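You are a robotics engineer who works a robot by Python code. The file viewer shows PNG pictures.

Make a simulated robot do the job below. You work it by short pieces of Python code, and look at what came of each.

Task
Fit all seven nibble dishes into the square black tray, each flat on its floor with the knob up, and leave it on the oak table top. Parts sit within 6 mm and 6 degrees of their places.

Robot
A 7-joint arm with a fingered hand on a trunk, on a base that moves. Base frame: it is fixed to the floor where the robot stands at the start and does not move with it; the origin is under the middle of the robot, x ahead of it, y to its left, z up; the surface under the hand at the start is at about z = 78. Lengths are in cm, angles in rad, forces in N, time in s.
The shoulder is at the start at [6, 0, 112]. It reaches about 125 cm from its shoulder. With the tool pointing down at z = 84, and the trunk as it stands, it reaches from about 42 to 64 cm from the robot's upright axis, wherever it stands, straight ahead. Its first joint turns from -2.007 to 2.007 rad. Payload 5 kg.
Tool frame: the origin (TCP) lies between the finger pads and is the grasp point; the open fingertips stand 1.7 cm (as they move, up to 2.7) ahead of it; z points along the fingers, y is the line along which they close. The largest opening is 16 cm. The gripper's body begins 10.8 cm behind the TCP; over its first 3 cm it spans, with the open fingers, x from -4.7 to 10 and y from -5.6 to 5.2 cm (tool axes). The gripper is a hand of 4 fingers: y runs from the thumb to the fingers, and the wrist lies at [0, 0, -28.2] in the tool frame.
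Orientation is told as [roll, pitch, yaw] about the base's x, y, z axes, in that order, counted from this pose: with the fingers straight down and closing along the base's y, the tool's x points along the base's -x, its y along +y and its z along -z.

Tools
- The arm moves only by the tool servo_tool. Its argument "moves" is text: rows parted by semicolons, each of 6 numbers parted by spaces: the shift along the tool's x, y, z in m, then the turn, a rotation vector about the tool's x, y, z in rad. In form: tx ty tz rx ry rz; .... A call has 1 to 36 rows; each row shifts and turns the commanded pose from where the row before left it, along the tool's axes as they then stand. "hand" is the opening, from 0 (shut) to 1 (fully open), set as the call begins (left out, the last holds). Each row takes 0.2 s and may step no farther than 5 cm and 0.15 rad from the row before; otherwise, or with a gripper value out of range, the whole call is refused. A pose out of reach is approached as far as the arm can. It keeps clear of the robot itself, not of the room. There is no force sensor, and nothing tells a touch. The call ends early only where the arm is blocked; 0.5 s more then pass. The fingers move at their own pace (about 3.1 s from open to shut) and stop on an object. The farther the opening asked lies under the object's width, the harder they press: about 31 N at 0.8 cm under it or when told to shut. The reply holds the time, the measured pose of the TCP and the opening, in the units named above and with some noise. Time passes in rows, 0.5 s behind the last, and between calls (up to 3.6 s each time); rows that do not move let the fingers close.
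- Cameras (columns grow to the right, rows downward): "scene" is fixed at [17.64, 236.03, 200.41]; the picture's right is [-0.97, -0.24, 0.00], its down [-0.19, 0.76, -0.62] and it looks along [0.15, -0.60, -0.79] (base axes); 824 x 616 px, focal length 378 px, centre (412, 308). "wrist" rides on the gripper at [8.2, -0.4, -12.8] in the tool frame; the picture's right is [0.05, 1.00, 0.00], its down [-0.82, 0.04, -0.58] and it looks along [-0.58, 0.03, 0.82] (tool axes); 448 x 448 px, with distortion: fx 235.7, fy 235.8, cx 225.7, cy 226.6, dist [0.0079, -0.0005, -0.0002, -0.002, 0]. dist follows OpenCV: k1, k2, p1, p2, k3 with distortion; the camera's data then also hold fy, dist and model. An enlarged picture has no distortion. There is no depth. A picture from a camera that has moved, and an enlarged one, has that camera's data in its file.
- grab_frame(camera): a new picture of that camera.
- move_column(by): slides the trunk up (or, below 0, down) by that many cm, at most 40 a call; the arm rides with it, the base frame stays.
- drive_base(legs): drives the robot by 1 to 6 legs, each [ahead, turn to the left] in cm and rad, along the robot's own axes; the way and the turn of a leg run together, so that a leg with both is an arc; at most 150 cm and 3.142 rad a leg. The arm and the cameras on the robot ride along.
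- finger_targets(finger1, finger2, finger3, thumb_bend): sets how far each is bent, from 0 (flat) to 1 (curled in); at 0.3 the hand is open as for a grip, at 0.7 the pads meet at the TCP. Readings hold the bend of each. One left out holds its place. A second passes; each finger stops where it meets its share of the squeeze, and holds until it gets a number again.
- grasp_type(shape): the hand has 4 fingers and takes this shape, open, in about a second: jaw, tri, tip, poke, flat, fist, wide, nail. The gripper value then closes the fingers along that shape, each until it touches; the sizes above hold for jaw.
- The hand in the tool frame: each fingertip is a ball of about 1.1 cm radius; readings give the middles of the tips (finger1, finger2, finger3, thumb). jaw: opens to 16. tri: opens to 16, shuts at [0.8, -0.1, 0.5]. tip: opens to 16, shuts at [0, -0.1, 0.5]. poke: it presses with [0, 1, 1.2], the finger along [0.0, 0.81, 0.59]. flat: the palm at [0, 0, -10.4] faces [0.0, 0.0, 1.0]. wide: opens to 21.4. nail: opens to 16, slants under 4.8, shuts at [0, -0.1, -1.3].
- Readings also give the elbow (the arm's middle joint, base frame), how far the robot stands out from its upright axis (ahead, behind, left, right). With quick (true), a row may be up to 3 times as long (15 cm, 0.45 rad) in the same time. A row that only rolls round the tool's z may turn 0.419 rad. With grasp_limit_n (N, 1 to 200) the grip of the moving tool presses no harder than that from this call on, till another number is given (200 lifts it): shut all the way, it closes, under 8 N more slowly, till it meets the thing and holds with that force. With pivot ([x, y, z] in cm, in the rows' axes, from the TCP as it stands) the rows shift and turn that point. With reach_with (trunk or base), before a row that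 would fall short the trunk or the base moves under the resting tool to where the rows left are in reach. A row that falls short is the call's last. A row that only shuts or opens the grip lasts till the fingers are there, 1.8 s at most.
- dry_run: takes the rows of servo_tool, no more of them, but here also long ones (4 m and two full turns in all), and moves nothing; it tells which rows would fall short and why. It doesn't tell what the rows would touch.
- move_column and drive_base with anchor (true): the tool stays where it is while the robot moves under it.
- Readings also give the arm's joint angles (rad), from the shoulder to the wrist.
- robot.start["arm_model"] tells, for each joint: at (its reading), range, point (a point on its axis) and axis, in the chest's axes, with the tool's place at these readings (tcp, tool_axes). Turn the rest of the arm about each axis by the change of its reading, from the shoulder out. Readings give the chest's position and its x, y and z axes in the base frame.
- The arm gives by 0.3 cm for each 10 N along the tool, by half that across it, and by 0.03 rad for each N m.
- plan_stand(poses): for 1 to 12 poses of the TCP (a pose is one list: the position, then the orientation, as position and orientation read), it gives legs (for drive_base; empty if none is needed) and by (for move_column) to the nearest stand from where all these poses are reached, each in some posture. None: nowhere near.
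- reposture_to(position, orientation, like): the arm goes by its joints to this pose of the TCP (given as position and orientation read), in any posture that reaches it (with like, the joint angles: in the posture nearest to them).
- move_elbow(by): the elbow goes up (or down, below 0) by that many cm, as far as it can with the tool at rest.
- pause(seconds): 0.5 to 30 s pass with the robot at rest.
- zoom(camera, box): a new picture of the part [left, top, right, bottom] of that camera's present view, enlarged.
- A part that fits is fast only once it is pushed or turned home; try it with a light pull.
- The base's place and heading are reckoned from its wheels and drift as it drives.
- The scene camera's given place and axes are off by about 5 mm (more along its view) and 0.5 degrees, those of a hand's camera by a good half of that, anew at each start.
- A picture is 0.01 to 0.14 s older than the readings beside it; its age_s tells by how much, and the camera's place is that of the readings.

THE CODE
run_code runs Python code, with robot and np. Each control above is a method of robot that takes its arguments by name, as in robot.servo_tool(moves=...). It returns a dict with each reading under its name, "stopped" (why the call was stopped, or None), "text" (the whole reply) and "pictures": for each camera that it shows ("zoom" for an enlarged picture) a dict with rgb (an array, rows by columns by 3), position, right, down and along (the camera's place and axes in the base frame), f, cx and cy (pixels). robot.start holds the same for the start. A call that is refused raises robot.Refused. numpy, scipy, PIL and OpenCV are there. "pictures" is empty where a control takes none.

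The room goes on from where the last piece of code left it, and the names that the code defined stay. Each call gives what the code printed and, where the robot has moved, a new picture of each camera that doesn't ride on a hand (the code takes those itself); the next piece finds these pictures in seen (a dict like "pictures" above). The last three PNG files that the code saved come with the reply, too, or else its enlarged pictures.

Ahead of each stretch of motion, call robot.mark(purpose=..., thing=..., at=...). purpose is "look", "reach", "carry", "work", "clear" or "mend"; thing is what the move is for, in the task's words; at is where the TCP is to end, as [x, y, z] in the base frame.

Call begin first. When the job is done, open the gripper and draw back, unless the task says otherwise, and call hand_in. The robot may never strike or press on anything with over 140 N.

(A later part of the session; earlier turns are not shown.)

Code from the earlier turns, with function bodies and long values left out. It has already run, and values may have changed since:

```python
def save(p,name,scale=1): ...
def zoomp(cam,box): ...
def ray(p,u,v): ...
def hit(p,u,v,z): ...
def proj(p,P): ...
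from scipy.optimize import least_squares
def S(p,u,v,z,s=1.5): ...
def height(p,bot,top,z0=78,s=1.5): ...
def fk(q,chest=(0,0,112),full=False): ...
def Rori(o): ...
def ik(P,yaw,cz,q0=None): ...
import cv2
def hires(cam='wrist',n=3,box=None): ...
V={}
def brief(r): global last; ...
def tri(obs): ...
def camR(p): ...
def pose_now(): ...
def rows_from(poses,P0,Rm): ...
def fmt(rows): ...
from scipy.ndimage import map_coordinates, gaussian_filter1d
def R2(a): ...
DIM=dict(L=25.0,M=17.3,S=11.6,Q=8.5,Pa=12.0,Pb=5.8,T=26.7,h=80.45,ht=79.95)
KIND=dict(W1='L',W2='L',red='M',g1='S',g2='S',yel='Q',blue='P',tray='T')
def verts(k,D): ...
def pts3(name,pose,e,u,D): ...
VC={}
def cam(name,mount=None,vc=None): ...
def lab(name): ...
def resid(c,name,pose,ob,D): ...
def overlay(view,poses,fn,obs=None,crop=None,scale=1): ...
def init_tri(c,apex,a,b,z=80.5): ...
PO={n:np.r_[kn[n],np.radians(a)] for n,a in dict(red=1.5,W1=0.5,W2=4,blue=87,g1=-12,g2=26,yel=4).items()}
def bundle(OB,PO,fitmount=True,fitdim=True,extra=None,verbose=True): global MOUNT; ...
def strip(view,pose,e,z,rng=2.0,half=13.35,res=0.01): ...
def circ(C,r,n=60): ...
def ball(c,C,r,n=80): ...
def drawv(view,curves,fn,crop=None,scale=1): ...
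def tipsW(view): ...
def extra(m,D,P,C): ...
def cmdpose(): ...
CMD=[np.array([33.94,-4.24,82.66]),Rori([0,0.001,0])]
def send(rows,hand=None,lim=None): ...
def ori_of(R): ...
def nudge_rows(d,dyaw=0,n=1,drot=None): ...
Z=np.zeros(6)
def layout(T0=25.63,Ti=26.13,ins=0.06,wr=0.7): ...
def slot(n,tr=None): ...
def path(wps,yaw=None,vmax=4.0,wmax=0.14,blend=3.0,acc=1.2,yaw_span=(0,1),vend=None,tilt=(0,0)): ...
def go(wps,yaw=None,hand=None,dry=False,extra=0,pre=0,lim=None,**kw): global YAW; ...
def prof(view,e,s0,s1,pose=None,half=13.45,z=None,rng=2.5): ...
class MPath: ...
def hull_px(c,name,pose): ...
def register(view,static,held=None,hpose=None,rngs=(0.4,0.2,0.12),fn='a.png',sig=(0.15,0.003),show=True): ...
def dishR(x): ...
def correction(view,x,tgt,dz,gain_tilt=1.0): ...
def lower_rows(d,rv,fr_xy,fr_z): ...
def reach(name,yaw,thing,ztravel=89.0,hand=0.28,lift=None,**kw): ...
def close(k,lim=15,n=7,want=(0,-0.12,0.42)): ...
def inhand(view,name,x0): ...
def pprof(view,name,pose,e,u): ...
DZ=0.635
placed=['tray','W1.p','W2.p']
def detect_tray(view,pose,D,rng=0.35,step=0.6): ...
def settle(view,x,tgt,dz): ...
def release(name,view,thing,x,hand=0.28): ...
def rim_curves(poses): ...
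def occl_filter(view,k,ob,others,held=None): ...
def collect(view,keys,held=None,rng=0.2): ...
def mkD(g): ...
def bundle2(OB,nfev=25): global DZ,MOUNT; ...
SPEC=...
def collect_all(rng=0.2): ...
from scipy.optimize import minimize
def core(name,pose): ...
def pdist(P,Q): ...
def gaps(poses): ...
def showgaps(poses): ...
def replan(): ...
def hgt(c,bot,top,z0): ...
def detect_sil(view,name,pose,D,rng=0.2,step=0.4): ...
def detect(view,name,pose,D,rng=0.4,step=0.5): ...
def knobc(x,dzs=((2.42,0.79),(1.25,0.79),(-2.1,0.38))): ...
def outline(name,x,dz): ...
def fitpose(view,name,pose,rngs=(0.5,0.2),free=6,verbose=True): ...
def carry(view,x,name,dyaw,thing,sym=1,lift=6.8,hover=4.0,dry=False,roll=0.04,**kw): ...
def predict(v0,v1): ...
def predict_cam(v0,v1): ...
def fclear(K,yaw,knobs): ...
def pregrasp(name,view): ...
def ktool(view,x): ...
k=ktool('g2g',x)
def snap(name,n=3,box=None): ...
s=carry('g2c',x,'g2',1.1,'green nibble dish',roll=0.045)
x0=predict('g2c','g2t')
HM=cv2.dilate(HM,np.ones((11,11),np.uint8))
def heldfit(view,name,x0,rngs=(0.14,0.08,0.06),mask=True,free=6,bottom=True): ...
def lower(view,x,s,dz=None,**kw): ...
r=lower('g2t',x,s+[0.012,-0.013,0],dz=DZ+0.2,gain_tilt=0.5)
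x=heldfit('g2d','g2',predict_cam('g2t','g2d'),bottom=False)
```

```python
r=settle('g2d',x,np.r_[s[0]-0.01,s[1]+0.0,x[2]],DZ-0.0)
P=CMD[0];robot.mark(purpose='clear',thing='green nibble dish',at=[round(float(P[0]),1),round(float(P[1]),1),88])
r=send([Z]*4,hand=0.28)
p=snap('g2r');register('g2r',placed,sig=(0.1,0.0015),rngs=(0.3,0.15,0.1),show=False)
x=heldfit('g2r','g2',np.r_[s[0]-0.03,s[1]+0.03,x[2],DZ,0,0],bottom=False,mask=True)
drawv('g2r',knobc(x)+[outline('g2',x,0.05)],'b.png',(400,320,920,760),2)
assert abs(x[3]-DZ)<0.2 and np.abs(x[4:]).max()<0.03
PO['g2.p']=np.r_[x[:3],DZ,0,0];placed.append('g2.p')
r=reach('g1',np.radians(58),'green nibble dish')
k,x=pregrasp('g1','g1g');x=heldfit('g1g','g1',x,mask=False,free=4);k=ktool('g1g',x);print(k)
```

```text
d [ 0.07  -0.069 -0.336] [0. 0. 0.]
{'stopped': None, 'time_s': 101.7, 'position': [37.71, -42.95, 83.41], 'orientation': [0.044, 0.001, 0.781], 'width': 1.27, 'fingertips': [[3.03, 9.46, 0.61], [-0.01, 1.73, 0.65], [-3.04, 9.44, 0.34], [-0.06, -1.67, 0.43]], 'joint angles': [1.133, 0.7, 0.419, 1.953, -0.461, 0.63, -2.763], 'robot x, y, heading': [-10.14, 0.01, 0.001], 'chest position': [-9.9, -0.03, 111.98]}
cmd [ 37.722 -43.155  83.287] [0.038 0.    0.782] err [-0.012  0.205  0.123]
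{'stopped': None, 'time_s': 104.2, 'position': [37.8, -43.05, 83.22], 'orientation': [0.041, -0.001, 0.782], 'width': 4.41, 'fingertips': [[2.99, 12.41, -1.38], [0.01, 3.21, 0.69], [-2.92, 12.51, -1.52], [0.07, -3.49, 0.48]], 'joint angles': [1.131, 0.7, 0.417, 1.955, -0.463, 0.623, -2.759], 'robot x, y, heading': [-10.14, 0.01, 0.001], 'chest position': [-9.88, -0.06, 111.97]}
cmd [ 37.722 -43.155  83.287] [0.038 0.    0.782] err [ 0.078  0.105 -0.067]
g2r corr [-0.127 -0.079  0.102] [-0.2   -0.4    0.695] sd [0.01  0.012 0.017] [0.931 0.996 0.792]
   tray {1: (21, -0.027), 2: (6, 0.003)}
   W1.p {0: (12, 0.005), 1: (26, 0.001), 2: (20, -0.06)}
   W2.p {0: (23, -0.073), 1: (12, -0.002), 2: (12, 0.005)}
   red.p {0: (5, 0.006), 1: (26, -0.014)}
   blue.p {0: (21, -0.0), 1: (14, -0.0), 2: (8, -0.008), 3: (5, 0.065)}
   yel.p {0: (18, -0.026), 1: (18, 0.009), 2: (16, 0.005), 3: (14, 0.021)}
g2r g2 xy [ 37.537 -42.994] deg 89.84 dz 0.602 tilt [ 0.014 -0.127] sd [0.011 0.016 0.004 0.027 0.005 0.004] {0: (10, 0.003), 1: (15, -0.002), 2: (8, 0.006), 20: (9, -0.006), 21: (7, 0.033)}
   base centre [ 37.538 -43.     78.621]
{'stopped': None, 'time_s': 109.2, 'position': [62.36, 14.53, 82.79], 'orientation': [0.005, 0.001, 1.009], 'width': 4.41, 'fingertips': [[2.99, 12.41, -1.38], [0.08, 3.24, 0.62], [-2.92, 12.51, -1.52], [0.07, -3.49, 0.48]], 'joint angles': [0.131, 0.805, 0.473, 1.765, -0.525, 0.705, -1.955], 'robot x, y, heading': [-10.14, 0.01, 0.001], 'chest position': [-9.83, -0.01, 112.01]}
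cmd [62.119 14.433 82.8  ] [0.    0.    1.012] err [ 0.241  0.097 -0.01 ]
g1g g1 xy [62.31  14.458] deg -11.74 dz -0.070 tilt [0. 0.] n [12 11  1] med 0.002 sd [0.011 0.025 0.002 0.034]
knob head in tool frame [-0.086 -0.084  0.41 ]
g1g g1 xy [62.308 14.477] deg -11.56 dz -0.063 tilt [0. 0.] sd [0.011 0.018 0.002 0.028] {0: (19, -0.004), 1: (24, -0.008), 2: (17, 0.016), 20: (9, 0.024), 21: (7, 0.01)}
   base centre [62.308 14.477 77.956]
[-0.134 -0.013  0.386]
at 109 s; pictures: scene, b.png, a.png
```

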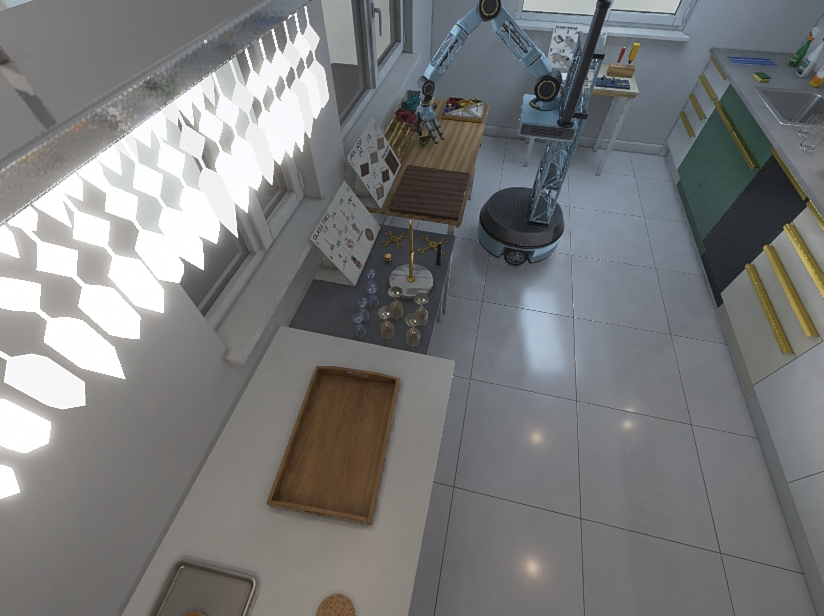

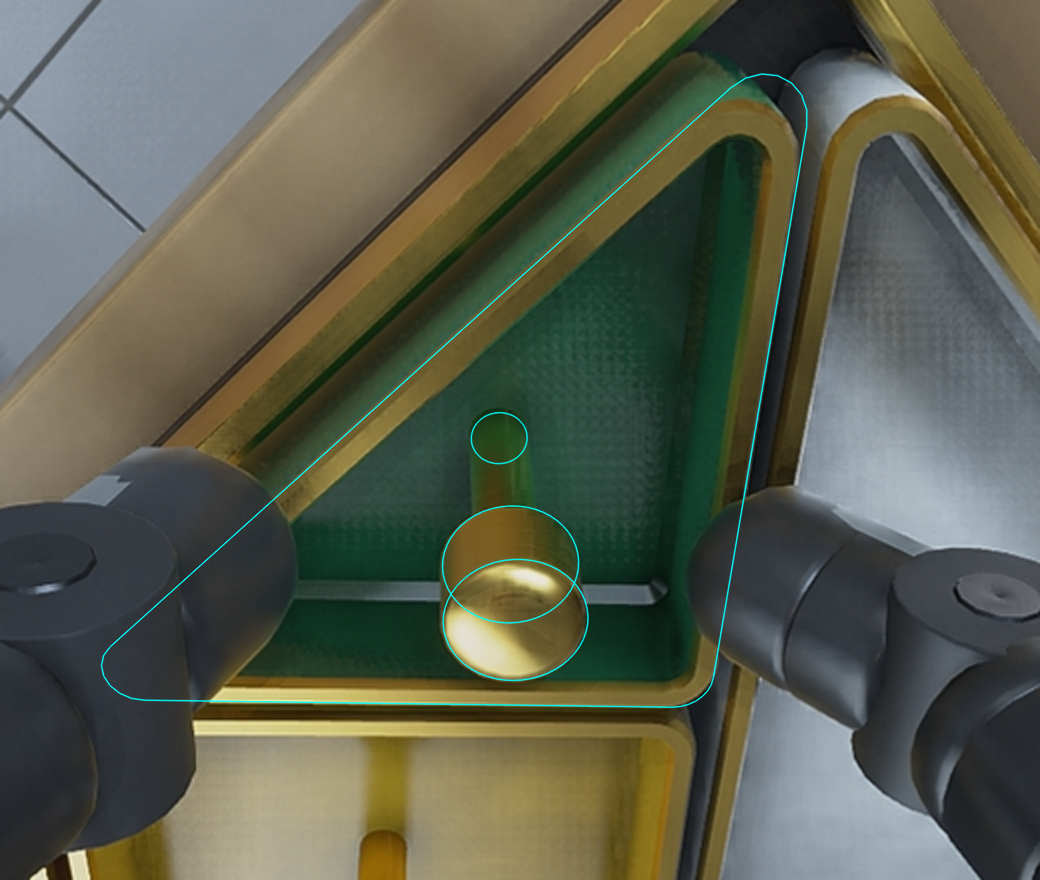

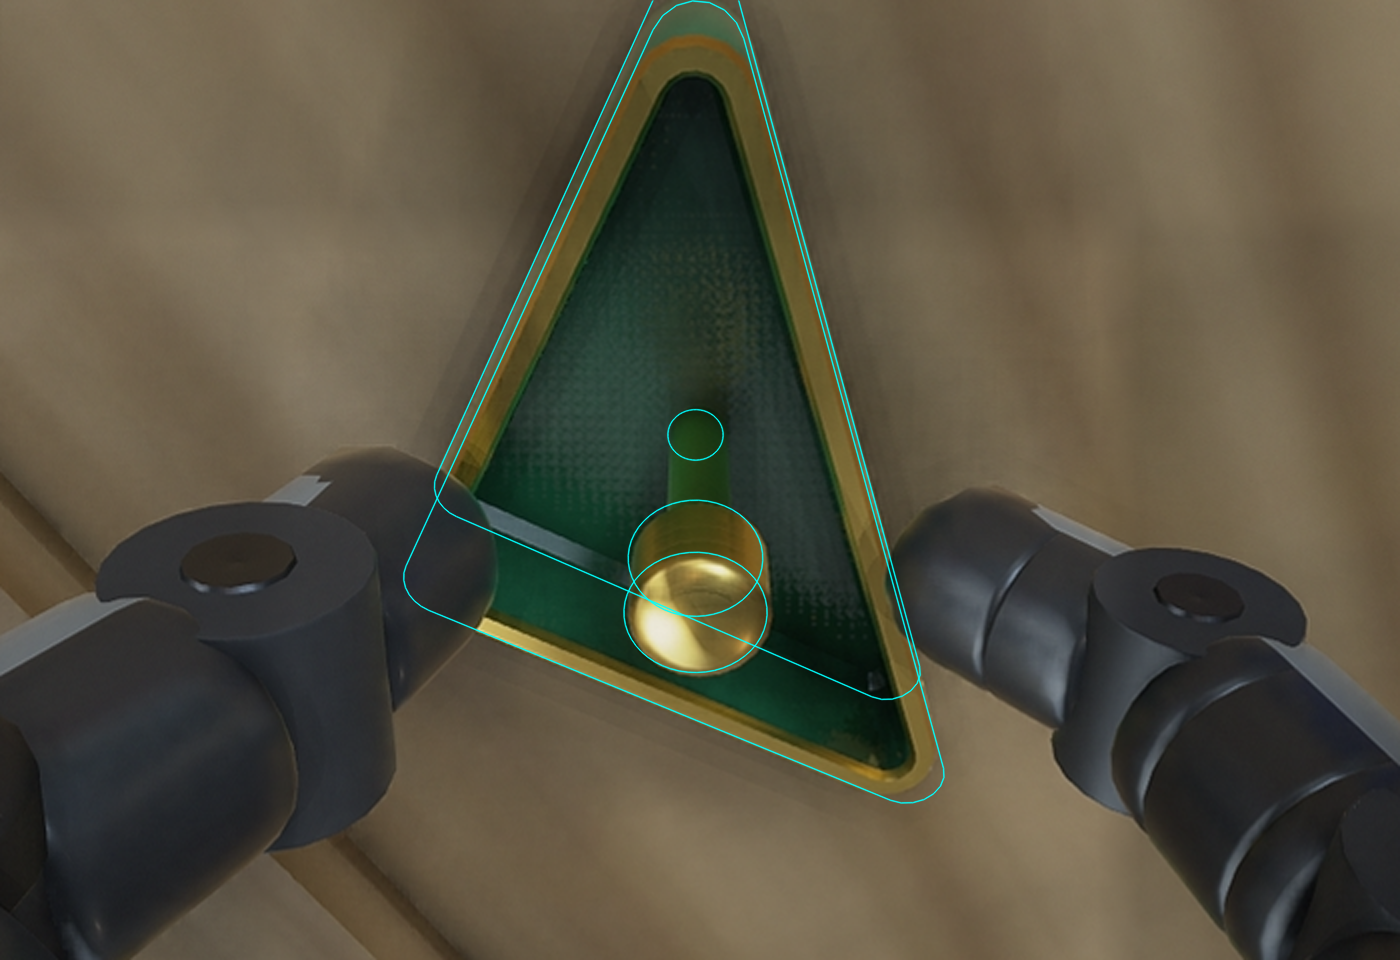

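```python
SPEC['g2t']=(['tray','W1.p','W2.p','blue.p','yel.p'],'g2');SPEC['g2r']=(['tray','W1.p','W2.p','blue.p','yel.p','g2.p'],None)
OB=collect_all(0.15);bundle2(OB);TG=replan();print(TG['g1'])
r=close(k,lim=11,n=6,want=(-0.02,-0.08,0.47))
p=snap('g1c');VC['g1c']=np.zeros(6)
x=heldfit('g1c','g1',x,rngs=(0.25,0.12,0.06));print(ktool('g1c',x))
drawv('g1c',knobc(x)+[outline('g1',x,0.05),outline('g1',x,-2.47)],'c.png',(400,280,920,760),1.6)
assert 0.9<r['width']<1.7 and np.abs(ktool('g1c',x)[0])<0.3
s=carry('g1c',x,'g1',-2.93,'green nibble dish',roll=0.035)
p=snap('g1t');VC['g1t']=np.zeros(6);x0=predict('g1c','g1t');x0[4:]*=0.3
x=heldfit('g1t','g1',x0,rngs=(0.25,0.12,0.06))
drawv('g1t',knobc(x)+[outline('g1',x,0.05),outline('g1',x,-2.47)],'b.png',(400,280,920,760),2.5)
```

```text
mount [0.034 0.019 0.099] [ 2.446 -2.116  0.289] sd [0.029 0.038 0.081]
{'T0': 25.866, 'dI': 0.26, 'T': 26.884, 'ht': 79.968, 'h': 80.496, 'DZ': 0.57} [0.064 0.011 0.026 0.085 0.086 0.028]
  off scene0 red {1: -0.041}
  off scene0 blue {0: -0.031}
  off W1h W2 {1: -0.034}
  off bluet red.p {0: -0.068}
  off bluer blue.p {1: -0.033}
  off yelr blue.p {2: 0.111}
  off yelr yel.p {0: 0.034}
  off yelt blue.p {2: 0.129}
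  off yelg g2 {1: -0.114}
  off g2t W1.p {2: -0.037}
  off g2r yel.p {3: 0.037}
W1.p [ 35.342 -32.212] -0.07
W2.p [ 43.95  -23.533] -90.22
blue.p [ 53.934 -28.751] 90.00
g2.p [ 37.55  -42.933] 90.18
red.p [ 52.764 -41.064] -45.08
tray [ 44.068 -32.272] -0.02
yel.p [ 44.101 -38.707] -44.59
{'W1|-x': [0.08, 0.09], 'W1|W2': [0.29, 0.29], 'W1|yel': [0.32, 0.32], 'W1|g2': [0.26, 0.3], 'W2|+y': [0.03, 0.11], 'W2|blue': [0.27, 0.3], 'W2|g1': [0.31, 0.33], 'red|+x': [0.19, 0.2], 'red|-y': [0.11, 0.12], 'red|blue': [0.41, 0.42], 'red|yel': [0.29, 0.35], 'blue|+x': [0.07, 0.08], 'blue|g1': [0.31, 0.31], 'yel|-y': [0.52, 6.09], 'yel|g2': [0.21, 0.22], 'yel|g1': [0.3, 0.35], 'g2|-y': [0.28, 0.32]}
[ 48.385 -32.092  -3.142]
shift [0.003 0.132 0.084]
{'stopped': None, 'time_s': 111.0, 'position': [62.16, 14.63, 82.75], 'orientation': [0.006, 0.001, 1.01], 'width': 1.14, 'fingertips': [[2.91, 11.92, -1.01], [-0.05, 1.61, 0.62], [-3.01, 11.97, -1.03], [-0.02, -1.83, 0.45]], 'joint angles': [0.129, 0.806, 0.473, 1.765, -0.525, 0.703, -1.953], 'robot x, y, heading': [-10.14, 0.01, 0.001], 'chest position': [-9.83, -0.0, 112.0]}
cmd [62.122 14.565 82.884] [0.    0.    1.012] err [ 0.038  0.065 -0.134]
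g1c g1 xy [62.463 14.562] deg -11.42 dz -0.264 tilt [-1.315 -3.131] sd [0.012 0.015 0.004 0.029 0.007 0.005] {0: (9, -0.001), 1: (13, -0.004), 2: (12, 0.007), 20: (9, 0.011), 21: (3, -0.06)}
   base centre [62.406 14.427 77.767]
[-0.274 -0.047  0.614]
turn -168.6028730480919 to [ 48.563 -32.034  86.884]
{'stopped': None, 'time_s': 117.8, 'position': [48.48, -32.0, 86.93], 'orientation': [0.031, 0.003, -1.926], 'width': 1.14, 'fingertips': [[3.02, 9.37, 0.4], [-0.05, 1.61, 0.62], [-3.03, 9.48, 0.51], [-0.02, -1.83, 0.45]], 'joint angles': [0.396, 0.599, -0.194, 1.965, 0.218, 0.565, -0.382], 'robot x, y, heading': [-10.14, 0.01, 0.001], 'chest position': [-9.93, -0.04, 112.08]}
cmd [ 48.563 -32.034  86.884] [ 0.035  0.    -1.93 ] err [-0.083  0.034  0.046]
g1t g1 xy [ 48.432 -32.101] deg -178.30 dz 3.970 tilt [0.483 3.675] sd [0.017 0.028 0.006 0.042 0.007 0.006] {0: (7, 0.003), 1: (7, -0.024), 2: (13, 0.001), 20: (9, 0.001), 21: (2, -0.037)}
   base centre [ 48.453 -31.943  82.002]
at 118 s; pictures: scene, c.png, b.png
```

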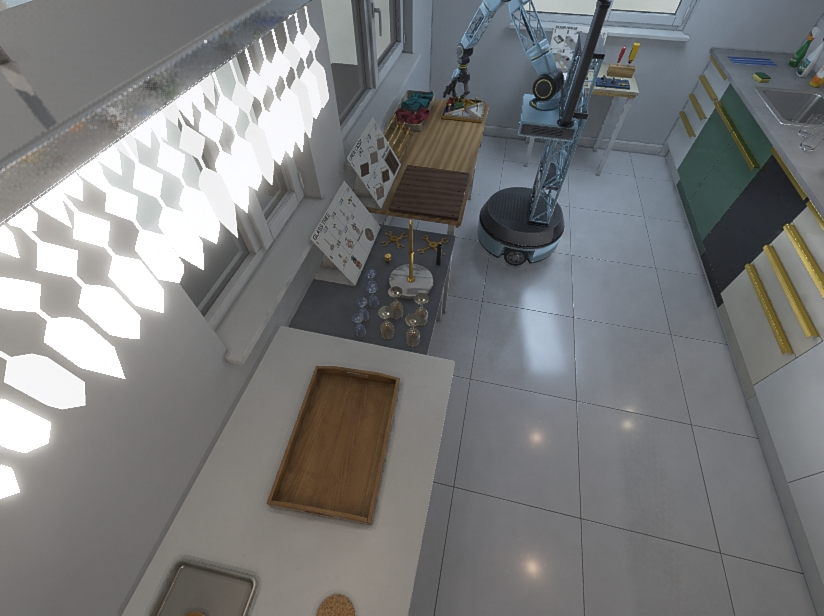

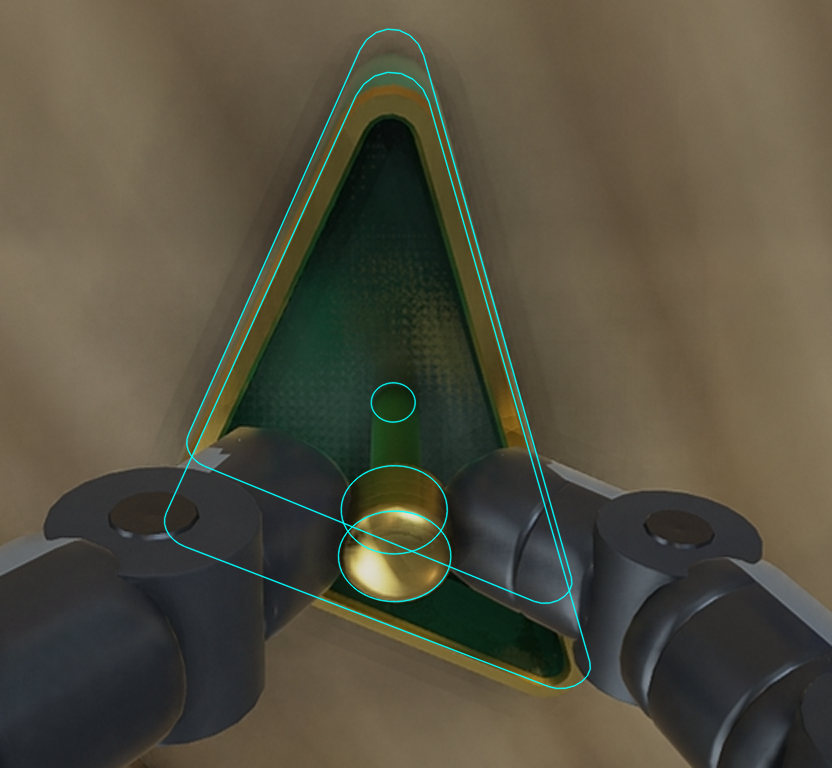

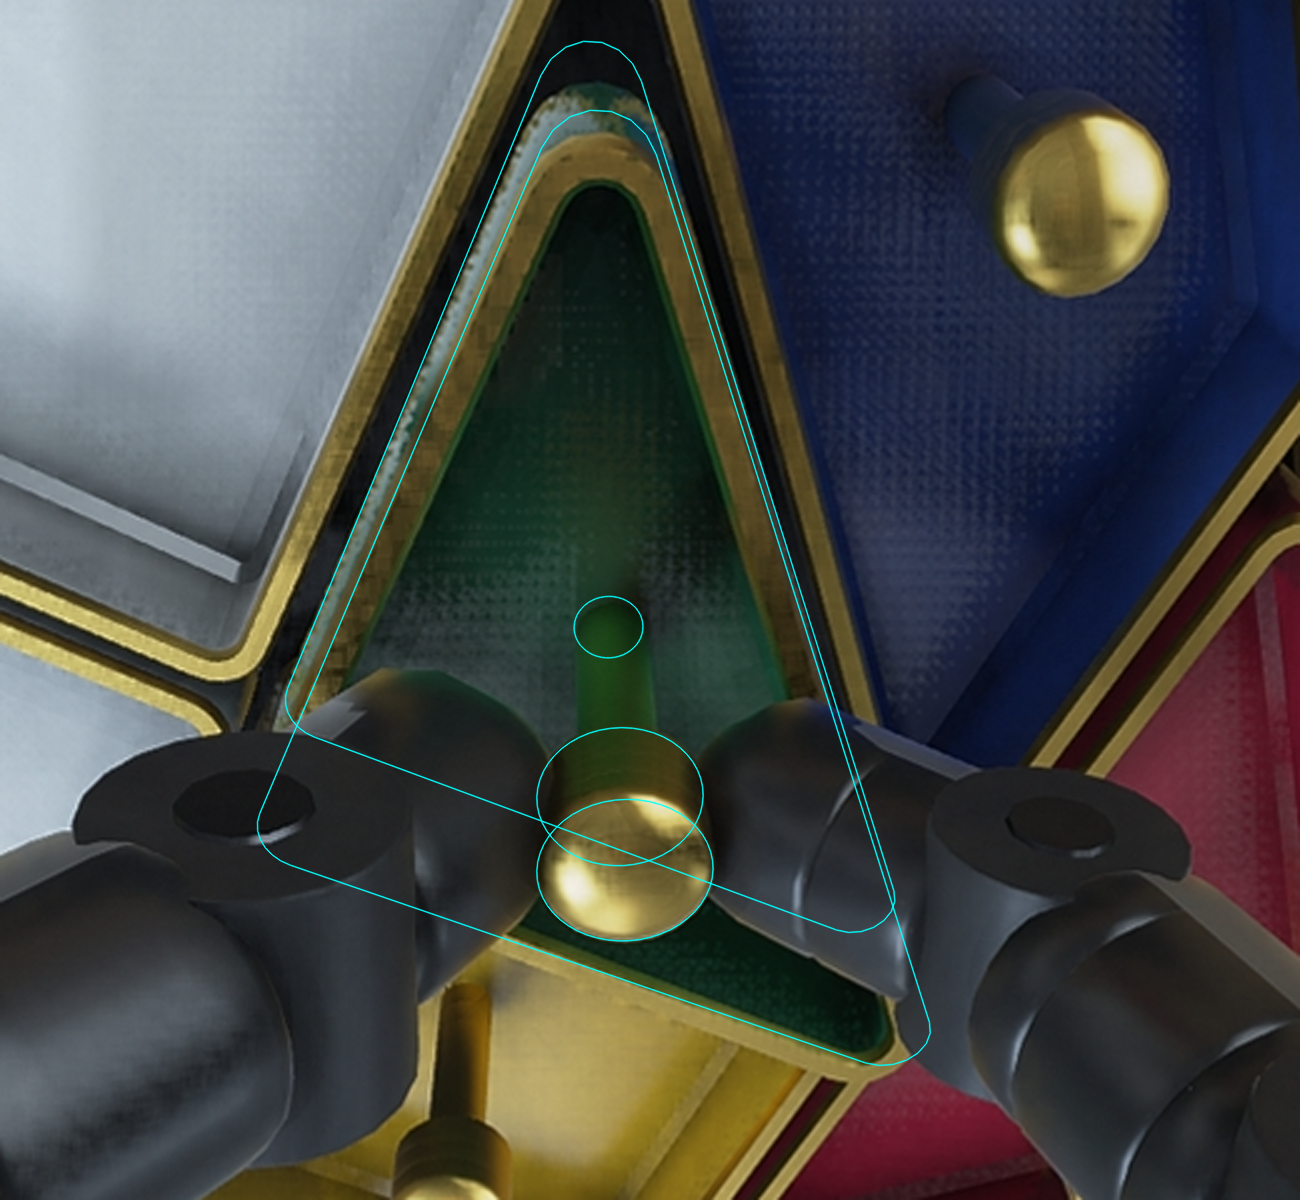

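```python
def heldfit(view,name,x0,rngs=(0.14,0.08,0.06),mask=True,free=6,bottom=True,crease=False):
    c=cam(view);Lb=lab(view);v=verts(KIND[name],DIM);n=len(v);x=np.array(x0,float)
    W=lambda x,L:np.r_[x[:2],DIM['h']+x[3]]+L@dishR(x).T
    for rng in rngs:
        cl=dishR(x).T@(c['position']-np.r_[x[:2],DIM['h']+x[3]]);F=[]
        for e in range(n):
            a,b=v[e],v[(e+1)%n];ln=np.linalg.norm(b-a);T=np.r_[(b-a)/ln,0];N=np.array([T[1],-T[0],0])
            def mar(i):
                p_=v[(i-1)%n]-v[i];q_=v[(i+1)%n]-v[i];ang=np.arccos(p_@q_/np.linalg.norm(p_)/np.linalg.norm(q_));return 0.6/np.tan(ang/2)+0.3
            for s_ in np.arange(mar(e),ln-mar((e+1)%n),0.3):
                Pp=np.r_[a,0]+T*s_;sl=(cl-Pp)@N/cl[2];sg=1 if sl>-0.1 else -1
                if sg<0 and crease: F.append((Pp-0.085*N+[0,0,0.055],T,0.2,e))
                else: F.append((Pp-sg*0.165*N+[0,0,0.05 if abs(sl)>0.2 else 0],T,0.2,e))
                if bottom and sl>0.15: F.append((Pp+0.16*N+[0,0,-2.47],T,0.2,10+e))
        a0=np.arctan2(cl[1],cl[0])
        for t in np.linspace(-1.1,1.1,13):
            u=np.array([np.cos(a0+np.pi+t),np.sin(a0+np.pi+t),0]);F.append((u*0.79+[0,0,2.42],np.array([-u[1],u[0],0]),0.05,20))
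        for t in np.linspace(-1.4,1.4,7):
            u=np.array([np.cos(a0+t),np.sin(a0+t),0]);F.append((u*0.41+[0,0,-2.12],np.array([-u[1],u[0],0]),0.04,21))
        for sgn in (-1,1):
            u=np.array([np.cos(a0+sgn*np.pi/2),np.sin(a0+sgn*np.pi/2),0])
            for z in (-1.7,-1.2,-0.7,-0.2): F.append((u*0.40+[0,0,z],np.array([0,0,1.]),0.25,22+(sgn>0)))
        L=[];O=[];ids=[]
        for Pp,T,hl,id_ in F:
            q=proj(c,W(x,np.array([Pp-T*hl,Pp,Pp+T*hl])));t=q[2]-q[0];tl=np.linalg.norm(t);t/=tl;nn=np.array([t[1],-t[0]])
            if mask and id_<20 and any(HM[int(w[1]),int(w[0])] for w in q): continue
            if id_<20 and np.linalg.norm(q[1]-proj(c,W(x,np.array([[0,0,2.2]])))[0])<42: continue
            sc_=c['f']/((W(x,Pp[None])[0]-c['position'])@c['along']);Rr=rng*sc_*(0.7 if id_<10 and sg<0 else 1)
            d=np.arange(-Rr-3,Rr+3,0.25);X=q[1]+d[:,None,None]*nn+np.linspace(-tl/2,tl/2,11)[None,:,None]*t
            pr=np.stack([map_coordinates(Lb[...,j],[X[...,1],X[...,0]],order=1).mean(1) for j in range(3)],1)
            Gd=np.linalg.norm(gaussian_filter1d(pr,3,axis=0,order=1),axis=1)*4;sh=np.arange(-Rr,Rr,0.1);g=np.interp(sh,d,Gd);j=g.argmax()
            if g[j]>1.0 and 0<j<len(sh)-1: L.append(Pp);O.append([*(q[1]+sh[j]*nn),*nn,sc_]);ids.append(id_)
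        L=np.array(L);O=np.array(O);ids=np.array(ids);xs=x.copy()
        res=lambda y:((proj(c,W(np.r_[y,xs[free:]],L))-O[:,:2])*O[:,2:4]).sum(1)/O[:,4]
        r=least_squares(lambda y:np.r_[res(y)/0.02,(y-xs[:free])/np.array([1,1,.2,.3,.08,.08])[:free]],x[:free],loss='soft_l1');x[:free]=r.x
    rs=res(r.x);sd=np.sqrt(np.diag(np.linalg.pinv(r.jac.T@r.jac)))
    print(view,name,'xy',x[:2],'deg %.2f dz %.3f tilt'%(np.degrees(x[2]),x[3]),np.degrees(x[4:]),'sd',sd,{int(i):(int((ids==i).sum()),round(float(np.median(rs[ids==i])),3)) for i in np.unique(ids)})
    print('   base centre',W(x,np.array([[0,0,-2.47]]))[0])
    V[view]['held']=x;return x
xg=heldfit('g1g','g1',V['g1g']['held'],crease=True,mask=True,bottom=False)
xc=heldfit('g1c','g1',V['g1c']['held'],crease=True,bottom=False);print(ktool('g1c',xc))
x=heldfit('g1t','g1',V['g1t']['held'],crease=True,bottom=False);print(ktool('g1t',x))
register('g1t',['W1.p','W2.p','red.p','blue.p','tray'],sig=(0.1,0.0015),rngs=(0.3,0.15,0.1))
x=heldfit('g1t','g1',x+np.r_[VC['g1t'][:2],0,VC['g1t'][2],0,0],crease=True,bottom=False)
drawv('g1t',knobc(x)+[outline('g1',x,0.05),outline('g1',x,-2.47)],'b.png',(400,280,920,760),2.5)
```

```text
g1g g1 xy [62.253 14.468] deg -11.04 dz 0.026 tilt [0.244 0.304] sd [0.01  0.016 0.003 0.027 0.004 0.003] {0: (10, -0.001), 1: (10, 0.002), 2: (13, 0.006), 20: (13, 0.003), 21: (7, -0.012), 22: (4, 0.001), 23: (4, -0.004)}
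   base centre [62.263 14.481 78.052]
g1c g1 xy [62.461 14.612] deg -10.93 dz -0.265 tilt [-0.841 -1.745] sd [0.011 0.016 0.003 0.03  0.004 0.003] {0: (9, -0.009), 1: (12, -0.008), 2: (12, 0.016), 20: (13, 0.005), 21: (6, -0.018), 22: (4, -0.009), 23: (4, -0.001)}
   base centre [62.425 14.537 77.763]
[-0.269 -0.029  0.612]
g1t g1 xy [ 48.461 -32.071] deg -178.79 dz 4.080 tilt [0.437 2.195] sd [0.008 0.016 0.003 0.027 0.004 0.004] {0: (10, -0.009), 1: (8, 0.011), 2: (13, 0.003), 20: (13, 0.002), 21: (6, -0.048), 22: (4, 0.007), 23: (4, -0.0)}
   base centre [ 48.48  -31.976  82.108]
[-0.154  0.016  0.442]
g1t corr [ 0.061  0.054 -0.017] [ 0.916  1.028 -0.279] sd [0.013 0.011 0.013] [0.955 1.077 0.693]
   W1.p {0: (24, -0.005), 1: (15, -0.002)}
   W2.p {0: (19, 0.009), 1: (11, 0.019), 2: (23, 0.001)}
   red.p {0: (14, 0.06), 1: (19, -0.004), 2: (14, -0.0)}
   blue.p {0: (6, -0.024), 1: (11, -0.021), 2: (17, 0.04), 3: (8, 0.005)}
   tray {0: (8, 0.001), 2: (3, -0.025), 3: (33, -0.026)}
g1t g1 xy [ 48.506 -32.054] deg -178.41 dz 4.022 tilt [0.232 1.934] sd [0.009 0.023 0.004 0.034 0.004 0.004] {0: (8, -0.011), 1: (8, 0.021), 2: (13, 0.006), 20: (13, 0.002), 21: (6, -0.027), 22: (4, 0.002), 23: (4, -0.002)}
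   base centre [ 48.516 -31.971  82.05 ]
at 118 s; pictures: a.png, b.png
```

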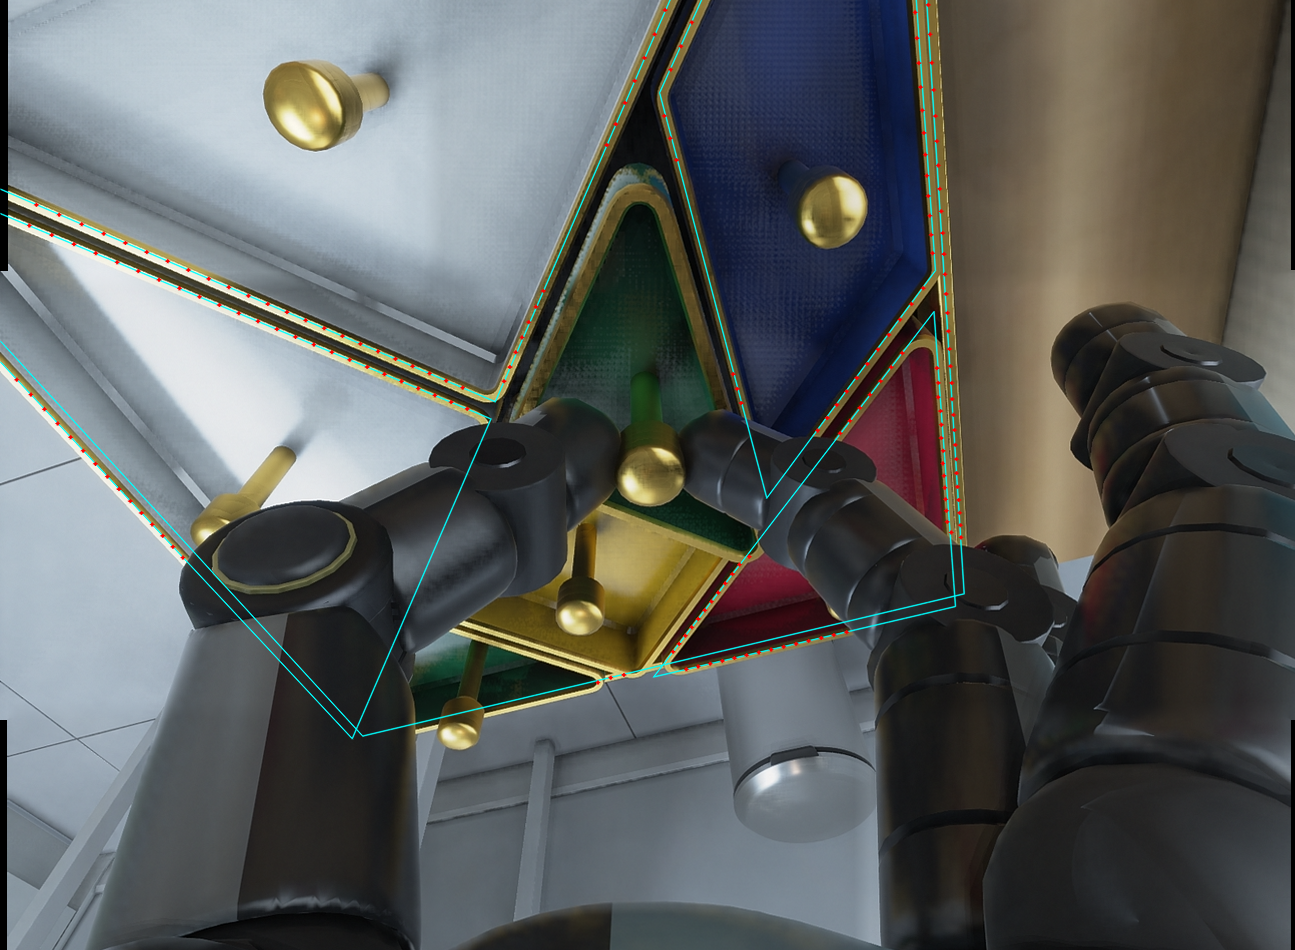

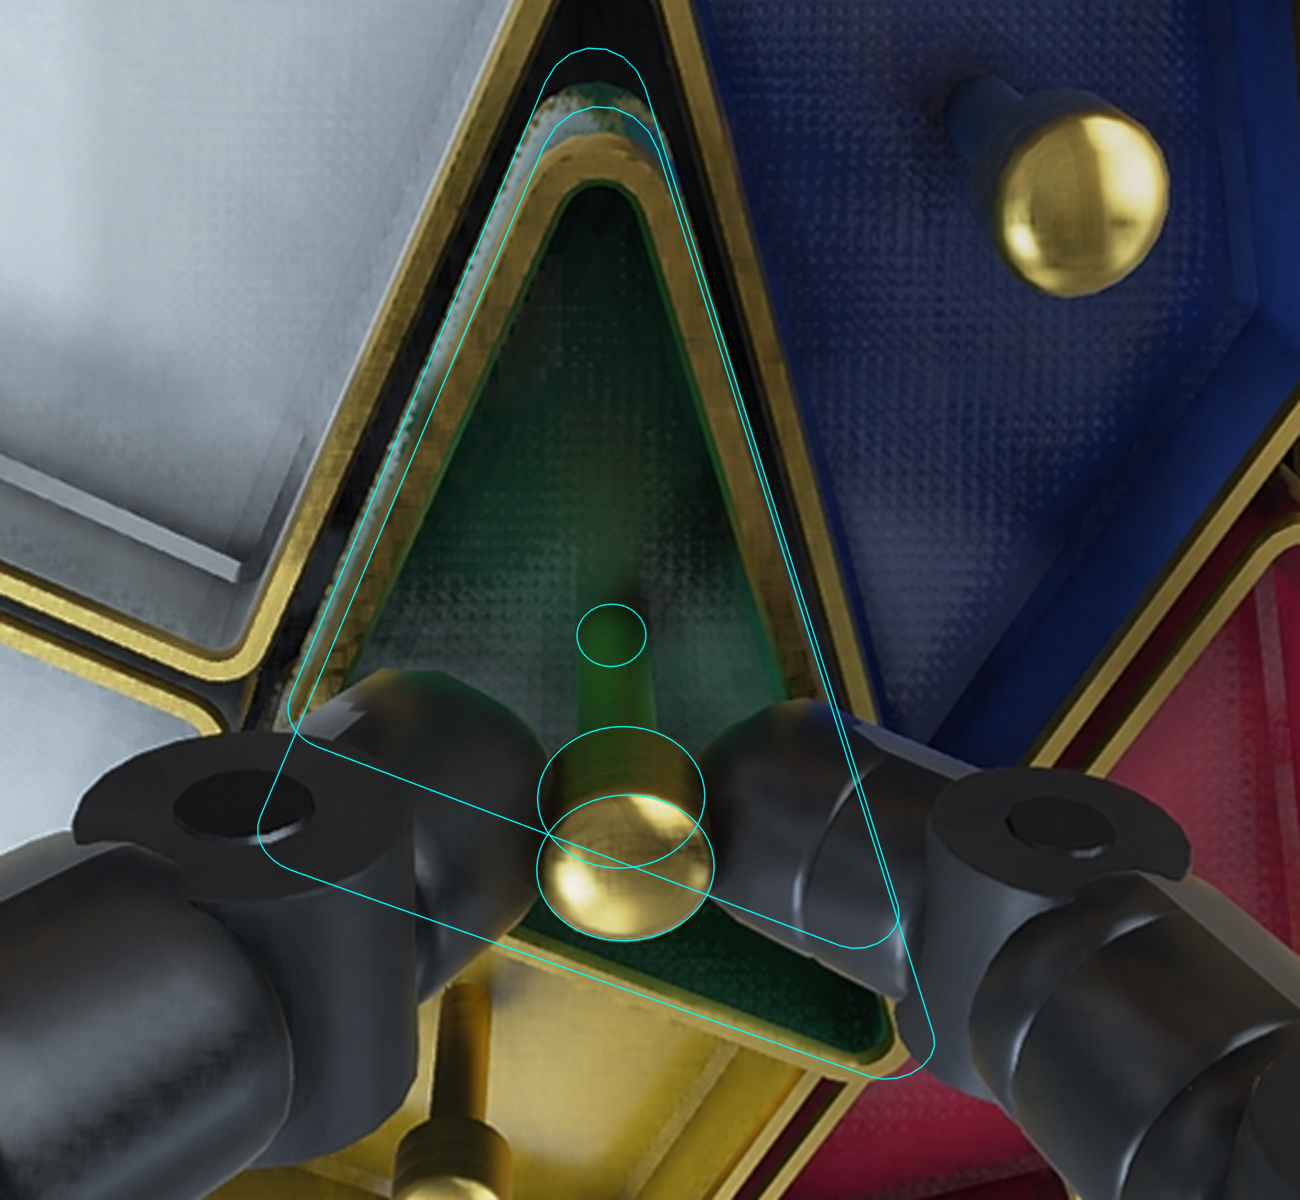

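```python
V['g1z']=dict(hires('wrist',2,[170,100,280,255]),tcp=V['g1t']['tcp'],ori=V['g1t']['ori']);VC['g1z']=VC['g1t'].copy()
print(V['g1z']['rgb'].shape,V['g1z']['f']);save(V['g1z'],'a.png',1.3)
for v,xx in (('g1g',xg),('g1c',xc),('g1t',x)):
    for e,u in ((0,.45),(0,.65),(0,.8),(1,.15),(1,.3),(1,.45),(2,.15),(2,.3),(2,.45),(2,.6),(2,.7)): pprof(v,'g1',xx,e,u)
```

```text
(862, 745, 3) 1267.1999999999998
g1g 0 0.45 slope -0.67 [(-0.58, 3.0), (-0.27, 3.3), (-0.1, 2.5), (0.15, 2.7)]
g1g 0 0.65 slope -0.67 [(-0.24, 2.1), (-0.08, 3.4), (0.16, 2.5)]
g1g 0 0.8 slope -0.67 [(-0.24, 4.0), (-0.05, 1.4), (0.18, 2.0)]
g1g 1 0.15 slope 0.04 [(-0.25, 5.5), (0.07, 1.9)]
g1g 1 0.3 slope 0.04 [(-0.22, 4.2), (0.0, 2.6)]
g1g 1 0.45 slope 0.04 [(-0.27, 4.5), (0.04, 1.7), (0.12, 2.9), (0.17, 3.8)]
g1g 2 0.15 slope 0.06 [(-0.18, 3.0), (0.04, 1.2), (0.13, 2.6), (0.26, 2.3)]
g1g 2 0.3 slope 0.06 [(-0.23, 3.9), (-0.16, 4.1), (0.08, 1.7), (0.17, 3.1), (0.28, 2.1)]
g1g 2 0.45 slope 0.06 [(-0.2, 2.9), (-0.14, 3.6), (0.1, 2.2), (0.18, 3.2), (0.3, 2.4)]
g1g 2 0.6 slope 0.06 [(-0.19, 3.2), (-0.12, 3.1), (0.12, 2.8), (0.2, 2.8), (0.31, 2.2)]
g1g 2 0.7 slope 0.06 [(-0.18, 3.8), (-0.11, 3.3), (0.21, 2.5), (0.33, 2.1)]
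g1c 0 0.45 slope -0.66 [(-0.35, 3.6), (-0.13, 3.6), (0.05, 2.1), (0.31, 2.5)]
g1c 0 0.65 slope -0.66 [(-0.08, 3.0), (0.09, 2.9), (0.35, 2.3)]
g1c 0 0.8 slope -0.66 [(-0.06, 3.7), (0.38, 1.7)]
g1c 1 0.15 slope 0.04 [(-0.22, 1.6), (-0.1, 1.1), (0.12, 1.8)]
g1c 1 0.3 slope 0.04 [(-0.72, 1.2)]
g1c 1 0.45 slope 0.04 []
g1c 2 0.15 slope 0.06 [(-0.18, 3.4), (-0.12, 4.4), (0.12, 1.7), (0.21, 3.1), (0.32, 2.2)]
g1c 2 0.3 slope 0.06 [(-0.17, 4.3), (-0.09, 3.3), (0.15, 2.6), (0.23, 3.1), (0.34, 2.2)]
g1c 2 0.45 slope 0.06 [(-0.14, 3.2), (0.17, 2.8), (0.25, 3.0), (0.36, 2.2)]
g1c 2 0.6 slope 0.06 [(-0.13, 3.3), (-0.06, 3.0), (0.18, 1.8), (0.27, 2.6), (0.37, 1.9)]
g1c 2 0.7 slope 0.06 [(-0.12, 3.0), (-0.05, 4.8), (0.2, 1.4), (0.28, 2.4), (0.39, 1.8)]
g1t 0 0.45 slope -0.65 [(-0.37, 4.5), (-0.14, 2.8), (0.04, 4.1)]
g1t 0 0.65 slope -0.65 [(-0.1, 3.6), (0.33, 1.6)]
g1t 0 0.8 slope -0.65 [(-0.06, 3.5), (0.36, 1.7)]
g1t 1 0.15 slope 0.03 [(-0.33, 1.2), (-0.24, 1.6), (-0.16, 1.1), (0.09, 1.4)]
g1t 1 0.3 slope 0.03 [(-0.73, 1.1)]
g1t 1 0.45 slope 0.03 [(0.17, 1.2), (0.35, 3.8), (0.56, 4.8), (0.71, 1.3)]
g1t 2 0.15 slope 0.07 [(-0.2, 4.1), (-0.13, 3.3), (0.11, 3.2), (0.2, 4.3), (0.35, 9.4), (0.57, 4.7), (0.77, 6.1)]
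g1t 2 0.3 slope 0.07 [(-0.18, 3.4), (-0.11, 2.9), (0.13, 3.5), (0.22, 4.4), (0.37, 8.9), (0.61, 5.1), (0.78, 1.4)]
g1t 2 0.45 slope 0.07 [(-0.16, 4.7), (-0.09, 2.2), (0.27, 4.0), (0.38, 7.6), (0.65, 6.6), (0.77, 1.4)]
g1t 2 0.6 slope 0.07 [(-0.15, 3.1), (0.16, 1.4), (0.26, 3.6), (0.4, 5.7), (0.68, 9.2)]
g1t 2 0.7 slope 0.07 [(-0.29, 0.9), (-0.13, 2.2), (0.27, 3.5), (0.41, 7.1), (0.71, 12.1)]
at 118 s; pictures: a.png
```

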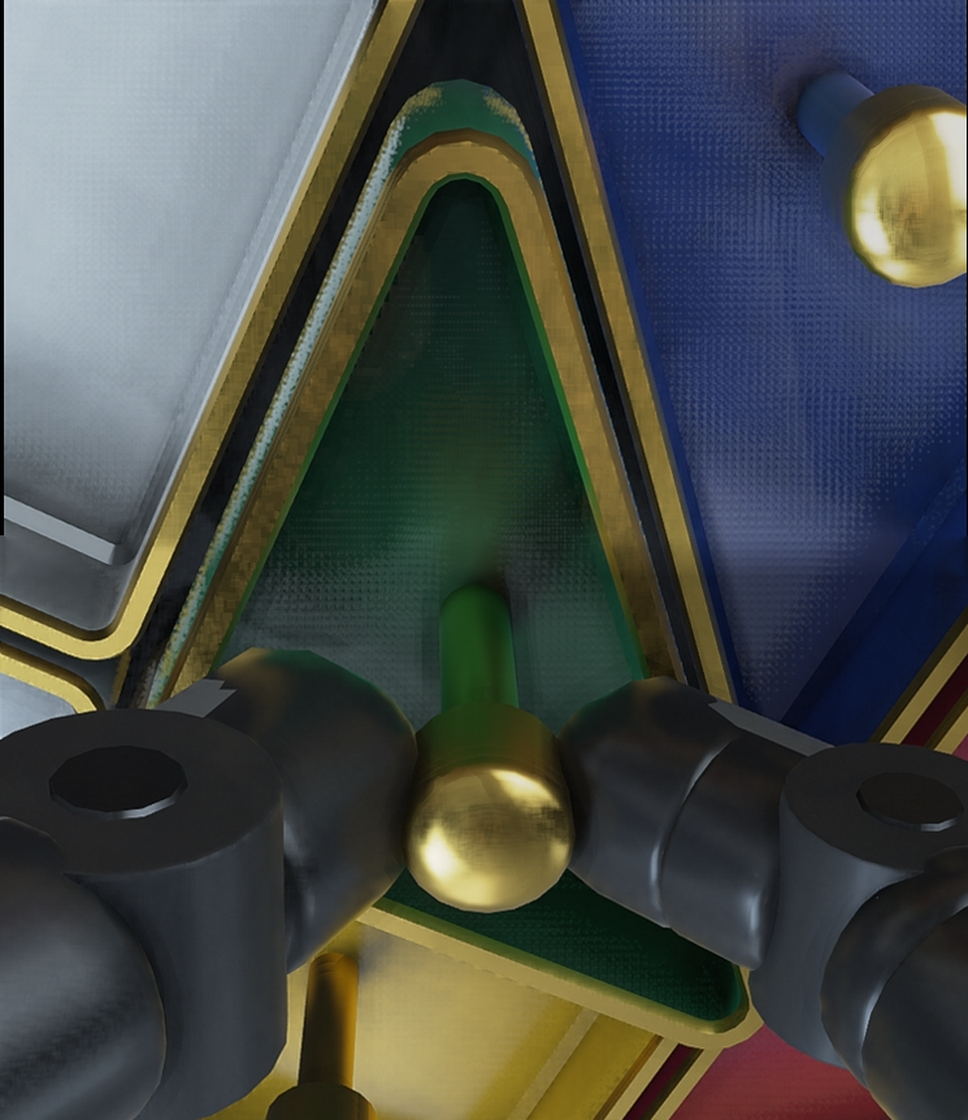

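```python
from scipy.ndimage import gaussian_filter
def tmplfit(view,name,x0,free=6,nstart=40,open_hand=False,bottom=True):
    c=cam(view);Lb=lab(view);v=verts(KIND[name],DIM);n=len(v);x0=np.array(x0,float)
    W=lambda x,L:np.r_[x[:2],DIM['h']+x[3]]+L@dishR(x).T
    cl=dishR(x0).T@(c['position']-np.r_[x0[:2],DIM['h']+x0[3]]);F=[]
    for e in range(n):
        a,b=v[e],v[(e+1)%n];ln=np.linalg.norm(b-a);T=np.r_[(b-a)/ln,0];N=np.array([T[1],-T[0],0])
        def mar(i):
            p_=v[(i-1)%n]-v[i];q_=v[(i+1)%n]-v[i];ang=np.arccos(p_@q_/np.linalg.norm(p_)/np.linalg.norm(q_));return 0.6/np.tan(ang/2)+0.1
        for s_ in np.arange(mar(e),ln-mar((e+1)%n),0.1):
            Pp=np.r_[a,0]+T*s_;sl=(cl-Pp)@N/cl[2]
            E=[(-0.19,-0.05),(-0.11,0.06),(0.175,0.04)] if sl<-0.2 else [(-0.19,0),(-0.12,0.06),(0.12,0.06),(0.19,0)]+([(0.16,-2.47)] if sl>0.04 and bottom else [])
            for a_,b_ in E:F.append((Pp+a_*N+[0,0,b_],T,1.5 if sl<-0.2 else 1,e))
    a0=np.arctan2(cl[1],cl[0])
    for t in np.linspace(-1.1,1.1,40):
        u=np.array([np.cos(a0+np.pi+t),np.sin(a0+np.pi+t),0]);F.append((u*0.79+[0,0,2.42],np.array([-u[1],u[0],0]),1.5,20))
    for t in np.linspace(-1.4,1.4,20):
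        u=np.array([np.cos(a0+t),np.sin(a0+t),0]);F.append((u*0.41+[0,0,-2.12],np.array([-u[1],u[0],0]),1.5,21))
    for sgn in (-1,1):
        u=np.array([np.cos(a0+sgn*np.pi/2),np.sin(a0+sgn*np.pi/2),0])
        for z in np.linspace(-1.9,-0.1,14): F.append((u*0.40+[0,0,z],np.array([0,0,1.]),1.5,22))
    L=np.array([f[0] for f in F]);T=np.array([f[1] for f in F]);w=np.array([f[2] for f in F]);ids=np.array([f[3] for f in F])
    cm=dict(c,f=679.1,cx=650.7,cy=652.557);qm=proj(cm,W(x0,L));kq=proj(cm,W(x0,np.array([[0,0,2.2]])))[0]
    ok=(ids>=20)|((HM[qm[:,1].astype(int),qm[:,0].astype(int)]==0)&(np.linalg.norm(qm-kq,axis=1)>42))
    L,T,w,ids=L[ok],T[ok],w[ok],ids[ok]
    t=proj(c,W(x0,L+0.05*T))-proj(c,W(x0,L));t/=np.linalg.norm(t,axis=1)[:,None];nn=np.c_[t[:,1],-t[:,0]]
    q0=proj(c,W(x0,L));sc_=c['f']/15.5;R_=int(0.6*sc_);d=np.arange(-R_,R_,0.25)
    X=q0[:,None,None]+d[None,:,None,None]*nn[:,None,None]+(np.linspace(-1,1,7)*0.08*sc_)[None,None,:,None]*t[:,None,None]*np.where(ids>=20,0.3,1)[:,None,None,None]
    pr=np.stack([map_coordinates(Lb[...,j],[X[...,1],X[...,0]],order=1,mode='nearest').mean(2) for j in range(3)],2)
    Gd=np.sqrt(np.linalg.norm(gaussian_filter1d(pr,0.015*sc_*4,axis=1,order=1),axis=2)*4*sc_/44)
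    sig=np.array([.08,.08,.012,.1,.02,.02])[:free]
    def score(y,G_):
        x=x0.copy();x[:free]+=y*sig;s_=((proj(c,W(x,L))-q0)*nn).sum(1)
        return -(w*map_coordinates(G_,[np.arange(len(L)),(s_+R_)*4],order=1,mode='nearest')).sum()/w.sum()+0.0005*y@y
    rs=[];rg=np.random.default_rng(0);Gs=gaussian_filter1d(Gd,0.02*sc_*4,axis=1)
    for i in range(nstart):
        y=minimize(score,rg.normal(size=free)*(i>0)*0.8,args=(Gs,),method='BFGS',options=dict(maxiter=40,eps=0.01)).x
        r=minimize(score,y,args=(Gd,),method='Nelder-Mead',options=dict(maxfev=400,initial_simplex=y+np.vstack([np.zeros(free),np.eye(free)*0.2])));rs.append((r.fun,r.x))
    rs.sort(key=lambda a:a[0])
    for f_,y in rs[:4]:
        x=x0.copy();x[:free]+=y*sig;print(view,'%.3f'%f_,x[:2],'deg %.2f dz %.3f'%(np.degrees(x[2]),x[3]),np.degrees(x[4:]),'base',W(x,np.array([[0,0,-2.47]]))[0])
    x=x0.copy();x[:free]+=rs[0][1]*sig;V[view]['held']=x;return x
xg=tmplfit('g1g','g1',np.r_[62.29,14.47,np.radians(-11.7),-0.03,0,0],nstart=15)
xc=tmplfit('g1c','g1',np.r_[62.35,14.55,np.radians(-11.7),-0.1,0,0],nstart=15)
x=tmplfit('g1z','g1',np.r_[48.5,-32.1,np.radians(-179.8),4.15,0,0],nstart=25);print(ktool('g1t',x))
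drawv('g1z',knobc(x)+[outline('g1',x,0.05),outline('g1',x,-2.47)],'b.png',None,1.4)
```

```text
g1g -2.407 [62.329 14.526] deg -11.70 dz -0.113 [ 0.596 -0.425] base [62.355 14.507 77.914]
g1g -2.407 [62.329 14.526] deg -11.70 dz -0.113 [ 0.596 -0.425] base [62.355 14.507 77.914]
g1g -2.407 [62.329 14.526] deg -11.70 dz -0.113 [ 0.596 -0.425] base [62.355 14.507 77.914]
g1g -2.407 [62.329 14.526] deg -11.70 dz -0.113 [ 0.596 -0.425] base [62.355 14.507 77.914]
g1c -2.374 [62.439 14.501] deg -11.74 dz -0.031 [ 0.746 -0.567] base [62.471 14.477 77.996]
g1c -2.374 [62.439 14.501] deg -11.74 dz -0.031 [ 0.746 -0.567] base [62.471 14.477 77.996]
g1c -2.374 [62.439 14.501] deg -11.74 dz -0.031 [ 0.746 -0.566] base [62.471 14.477 77.996]
g1c -2.350 [62.45  14.532] deg -11.68 dz -0.153 [-0.551  1.407] base [62.427 14.592 77.874]
g1z -2.927 [ 48.474 -32.002] deg -179.21 dz 4.157 [-1.096  0.715] base [ 48.427 -31.971  82.184]
g1z -2.927 [ 48.474 -32.002] deg -179.21 dz 4.157 [-1.096  0.715] base [ 48.427 -31.971  82.184]
g1z -2.927 [ 48.474 -32.002] deg -179.21 dz 4.157 [-1.096  0.715] base [ 48.427 -31.971  82.184]
g1z -2.927 [ 48.474 -32.002] deg -179.21 dz 4.157 [-1.096  0.715] base [ 48.427 -31.971  82.184]
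[-0.093 -0.     0.347]
at 118 s; pictures: b.png
```

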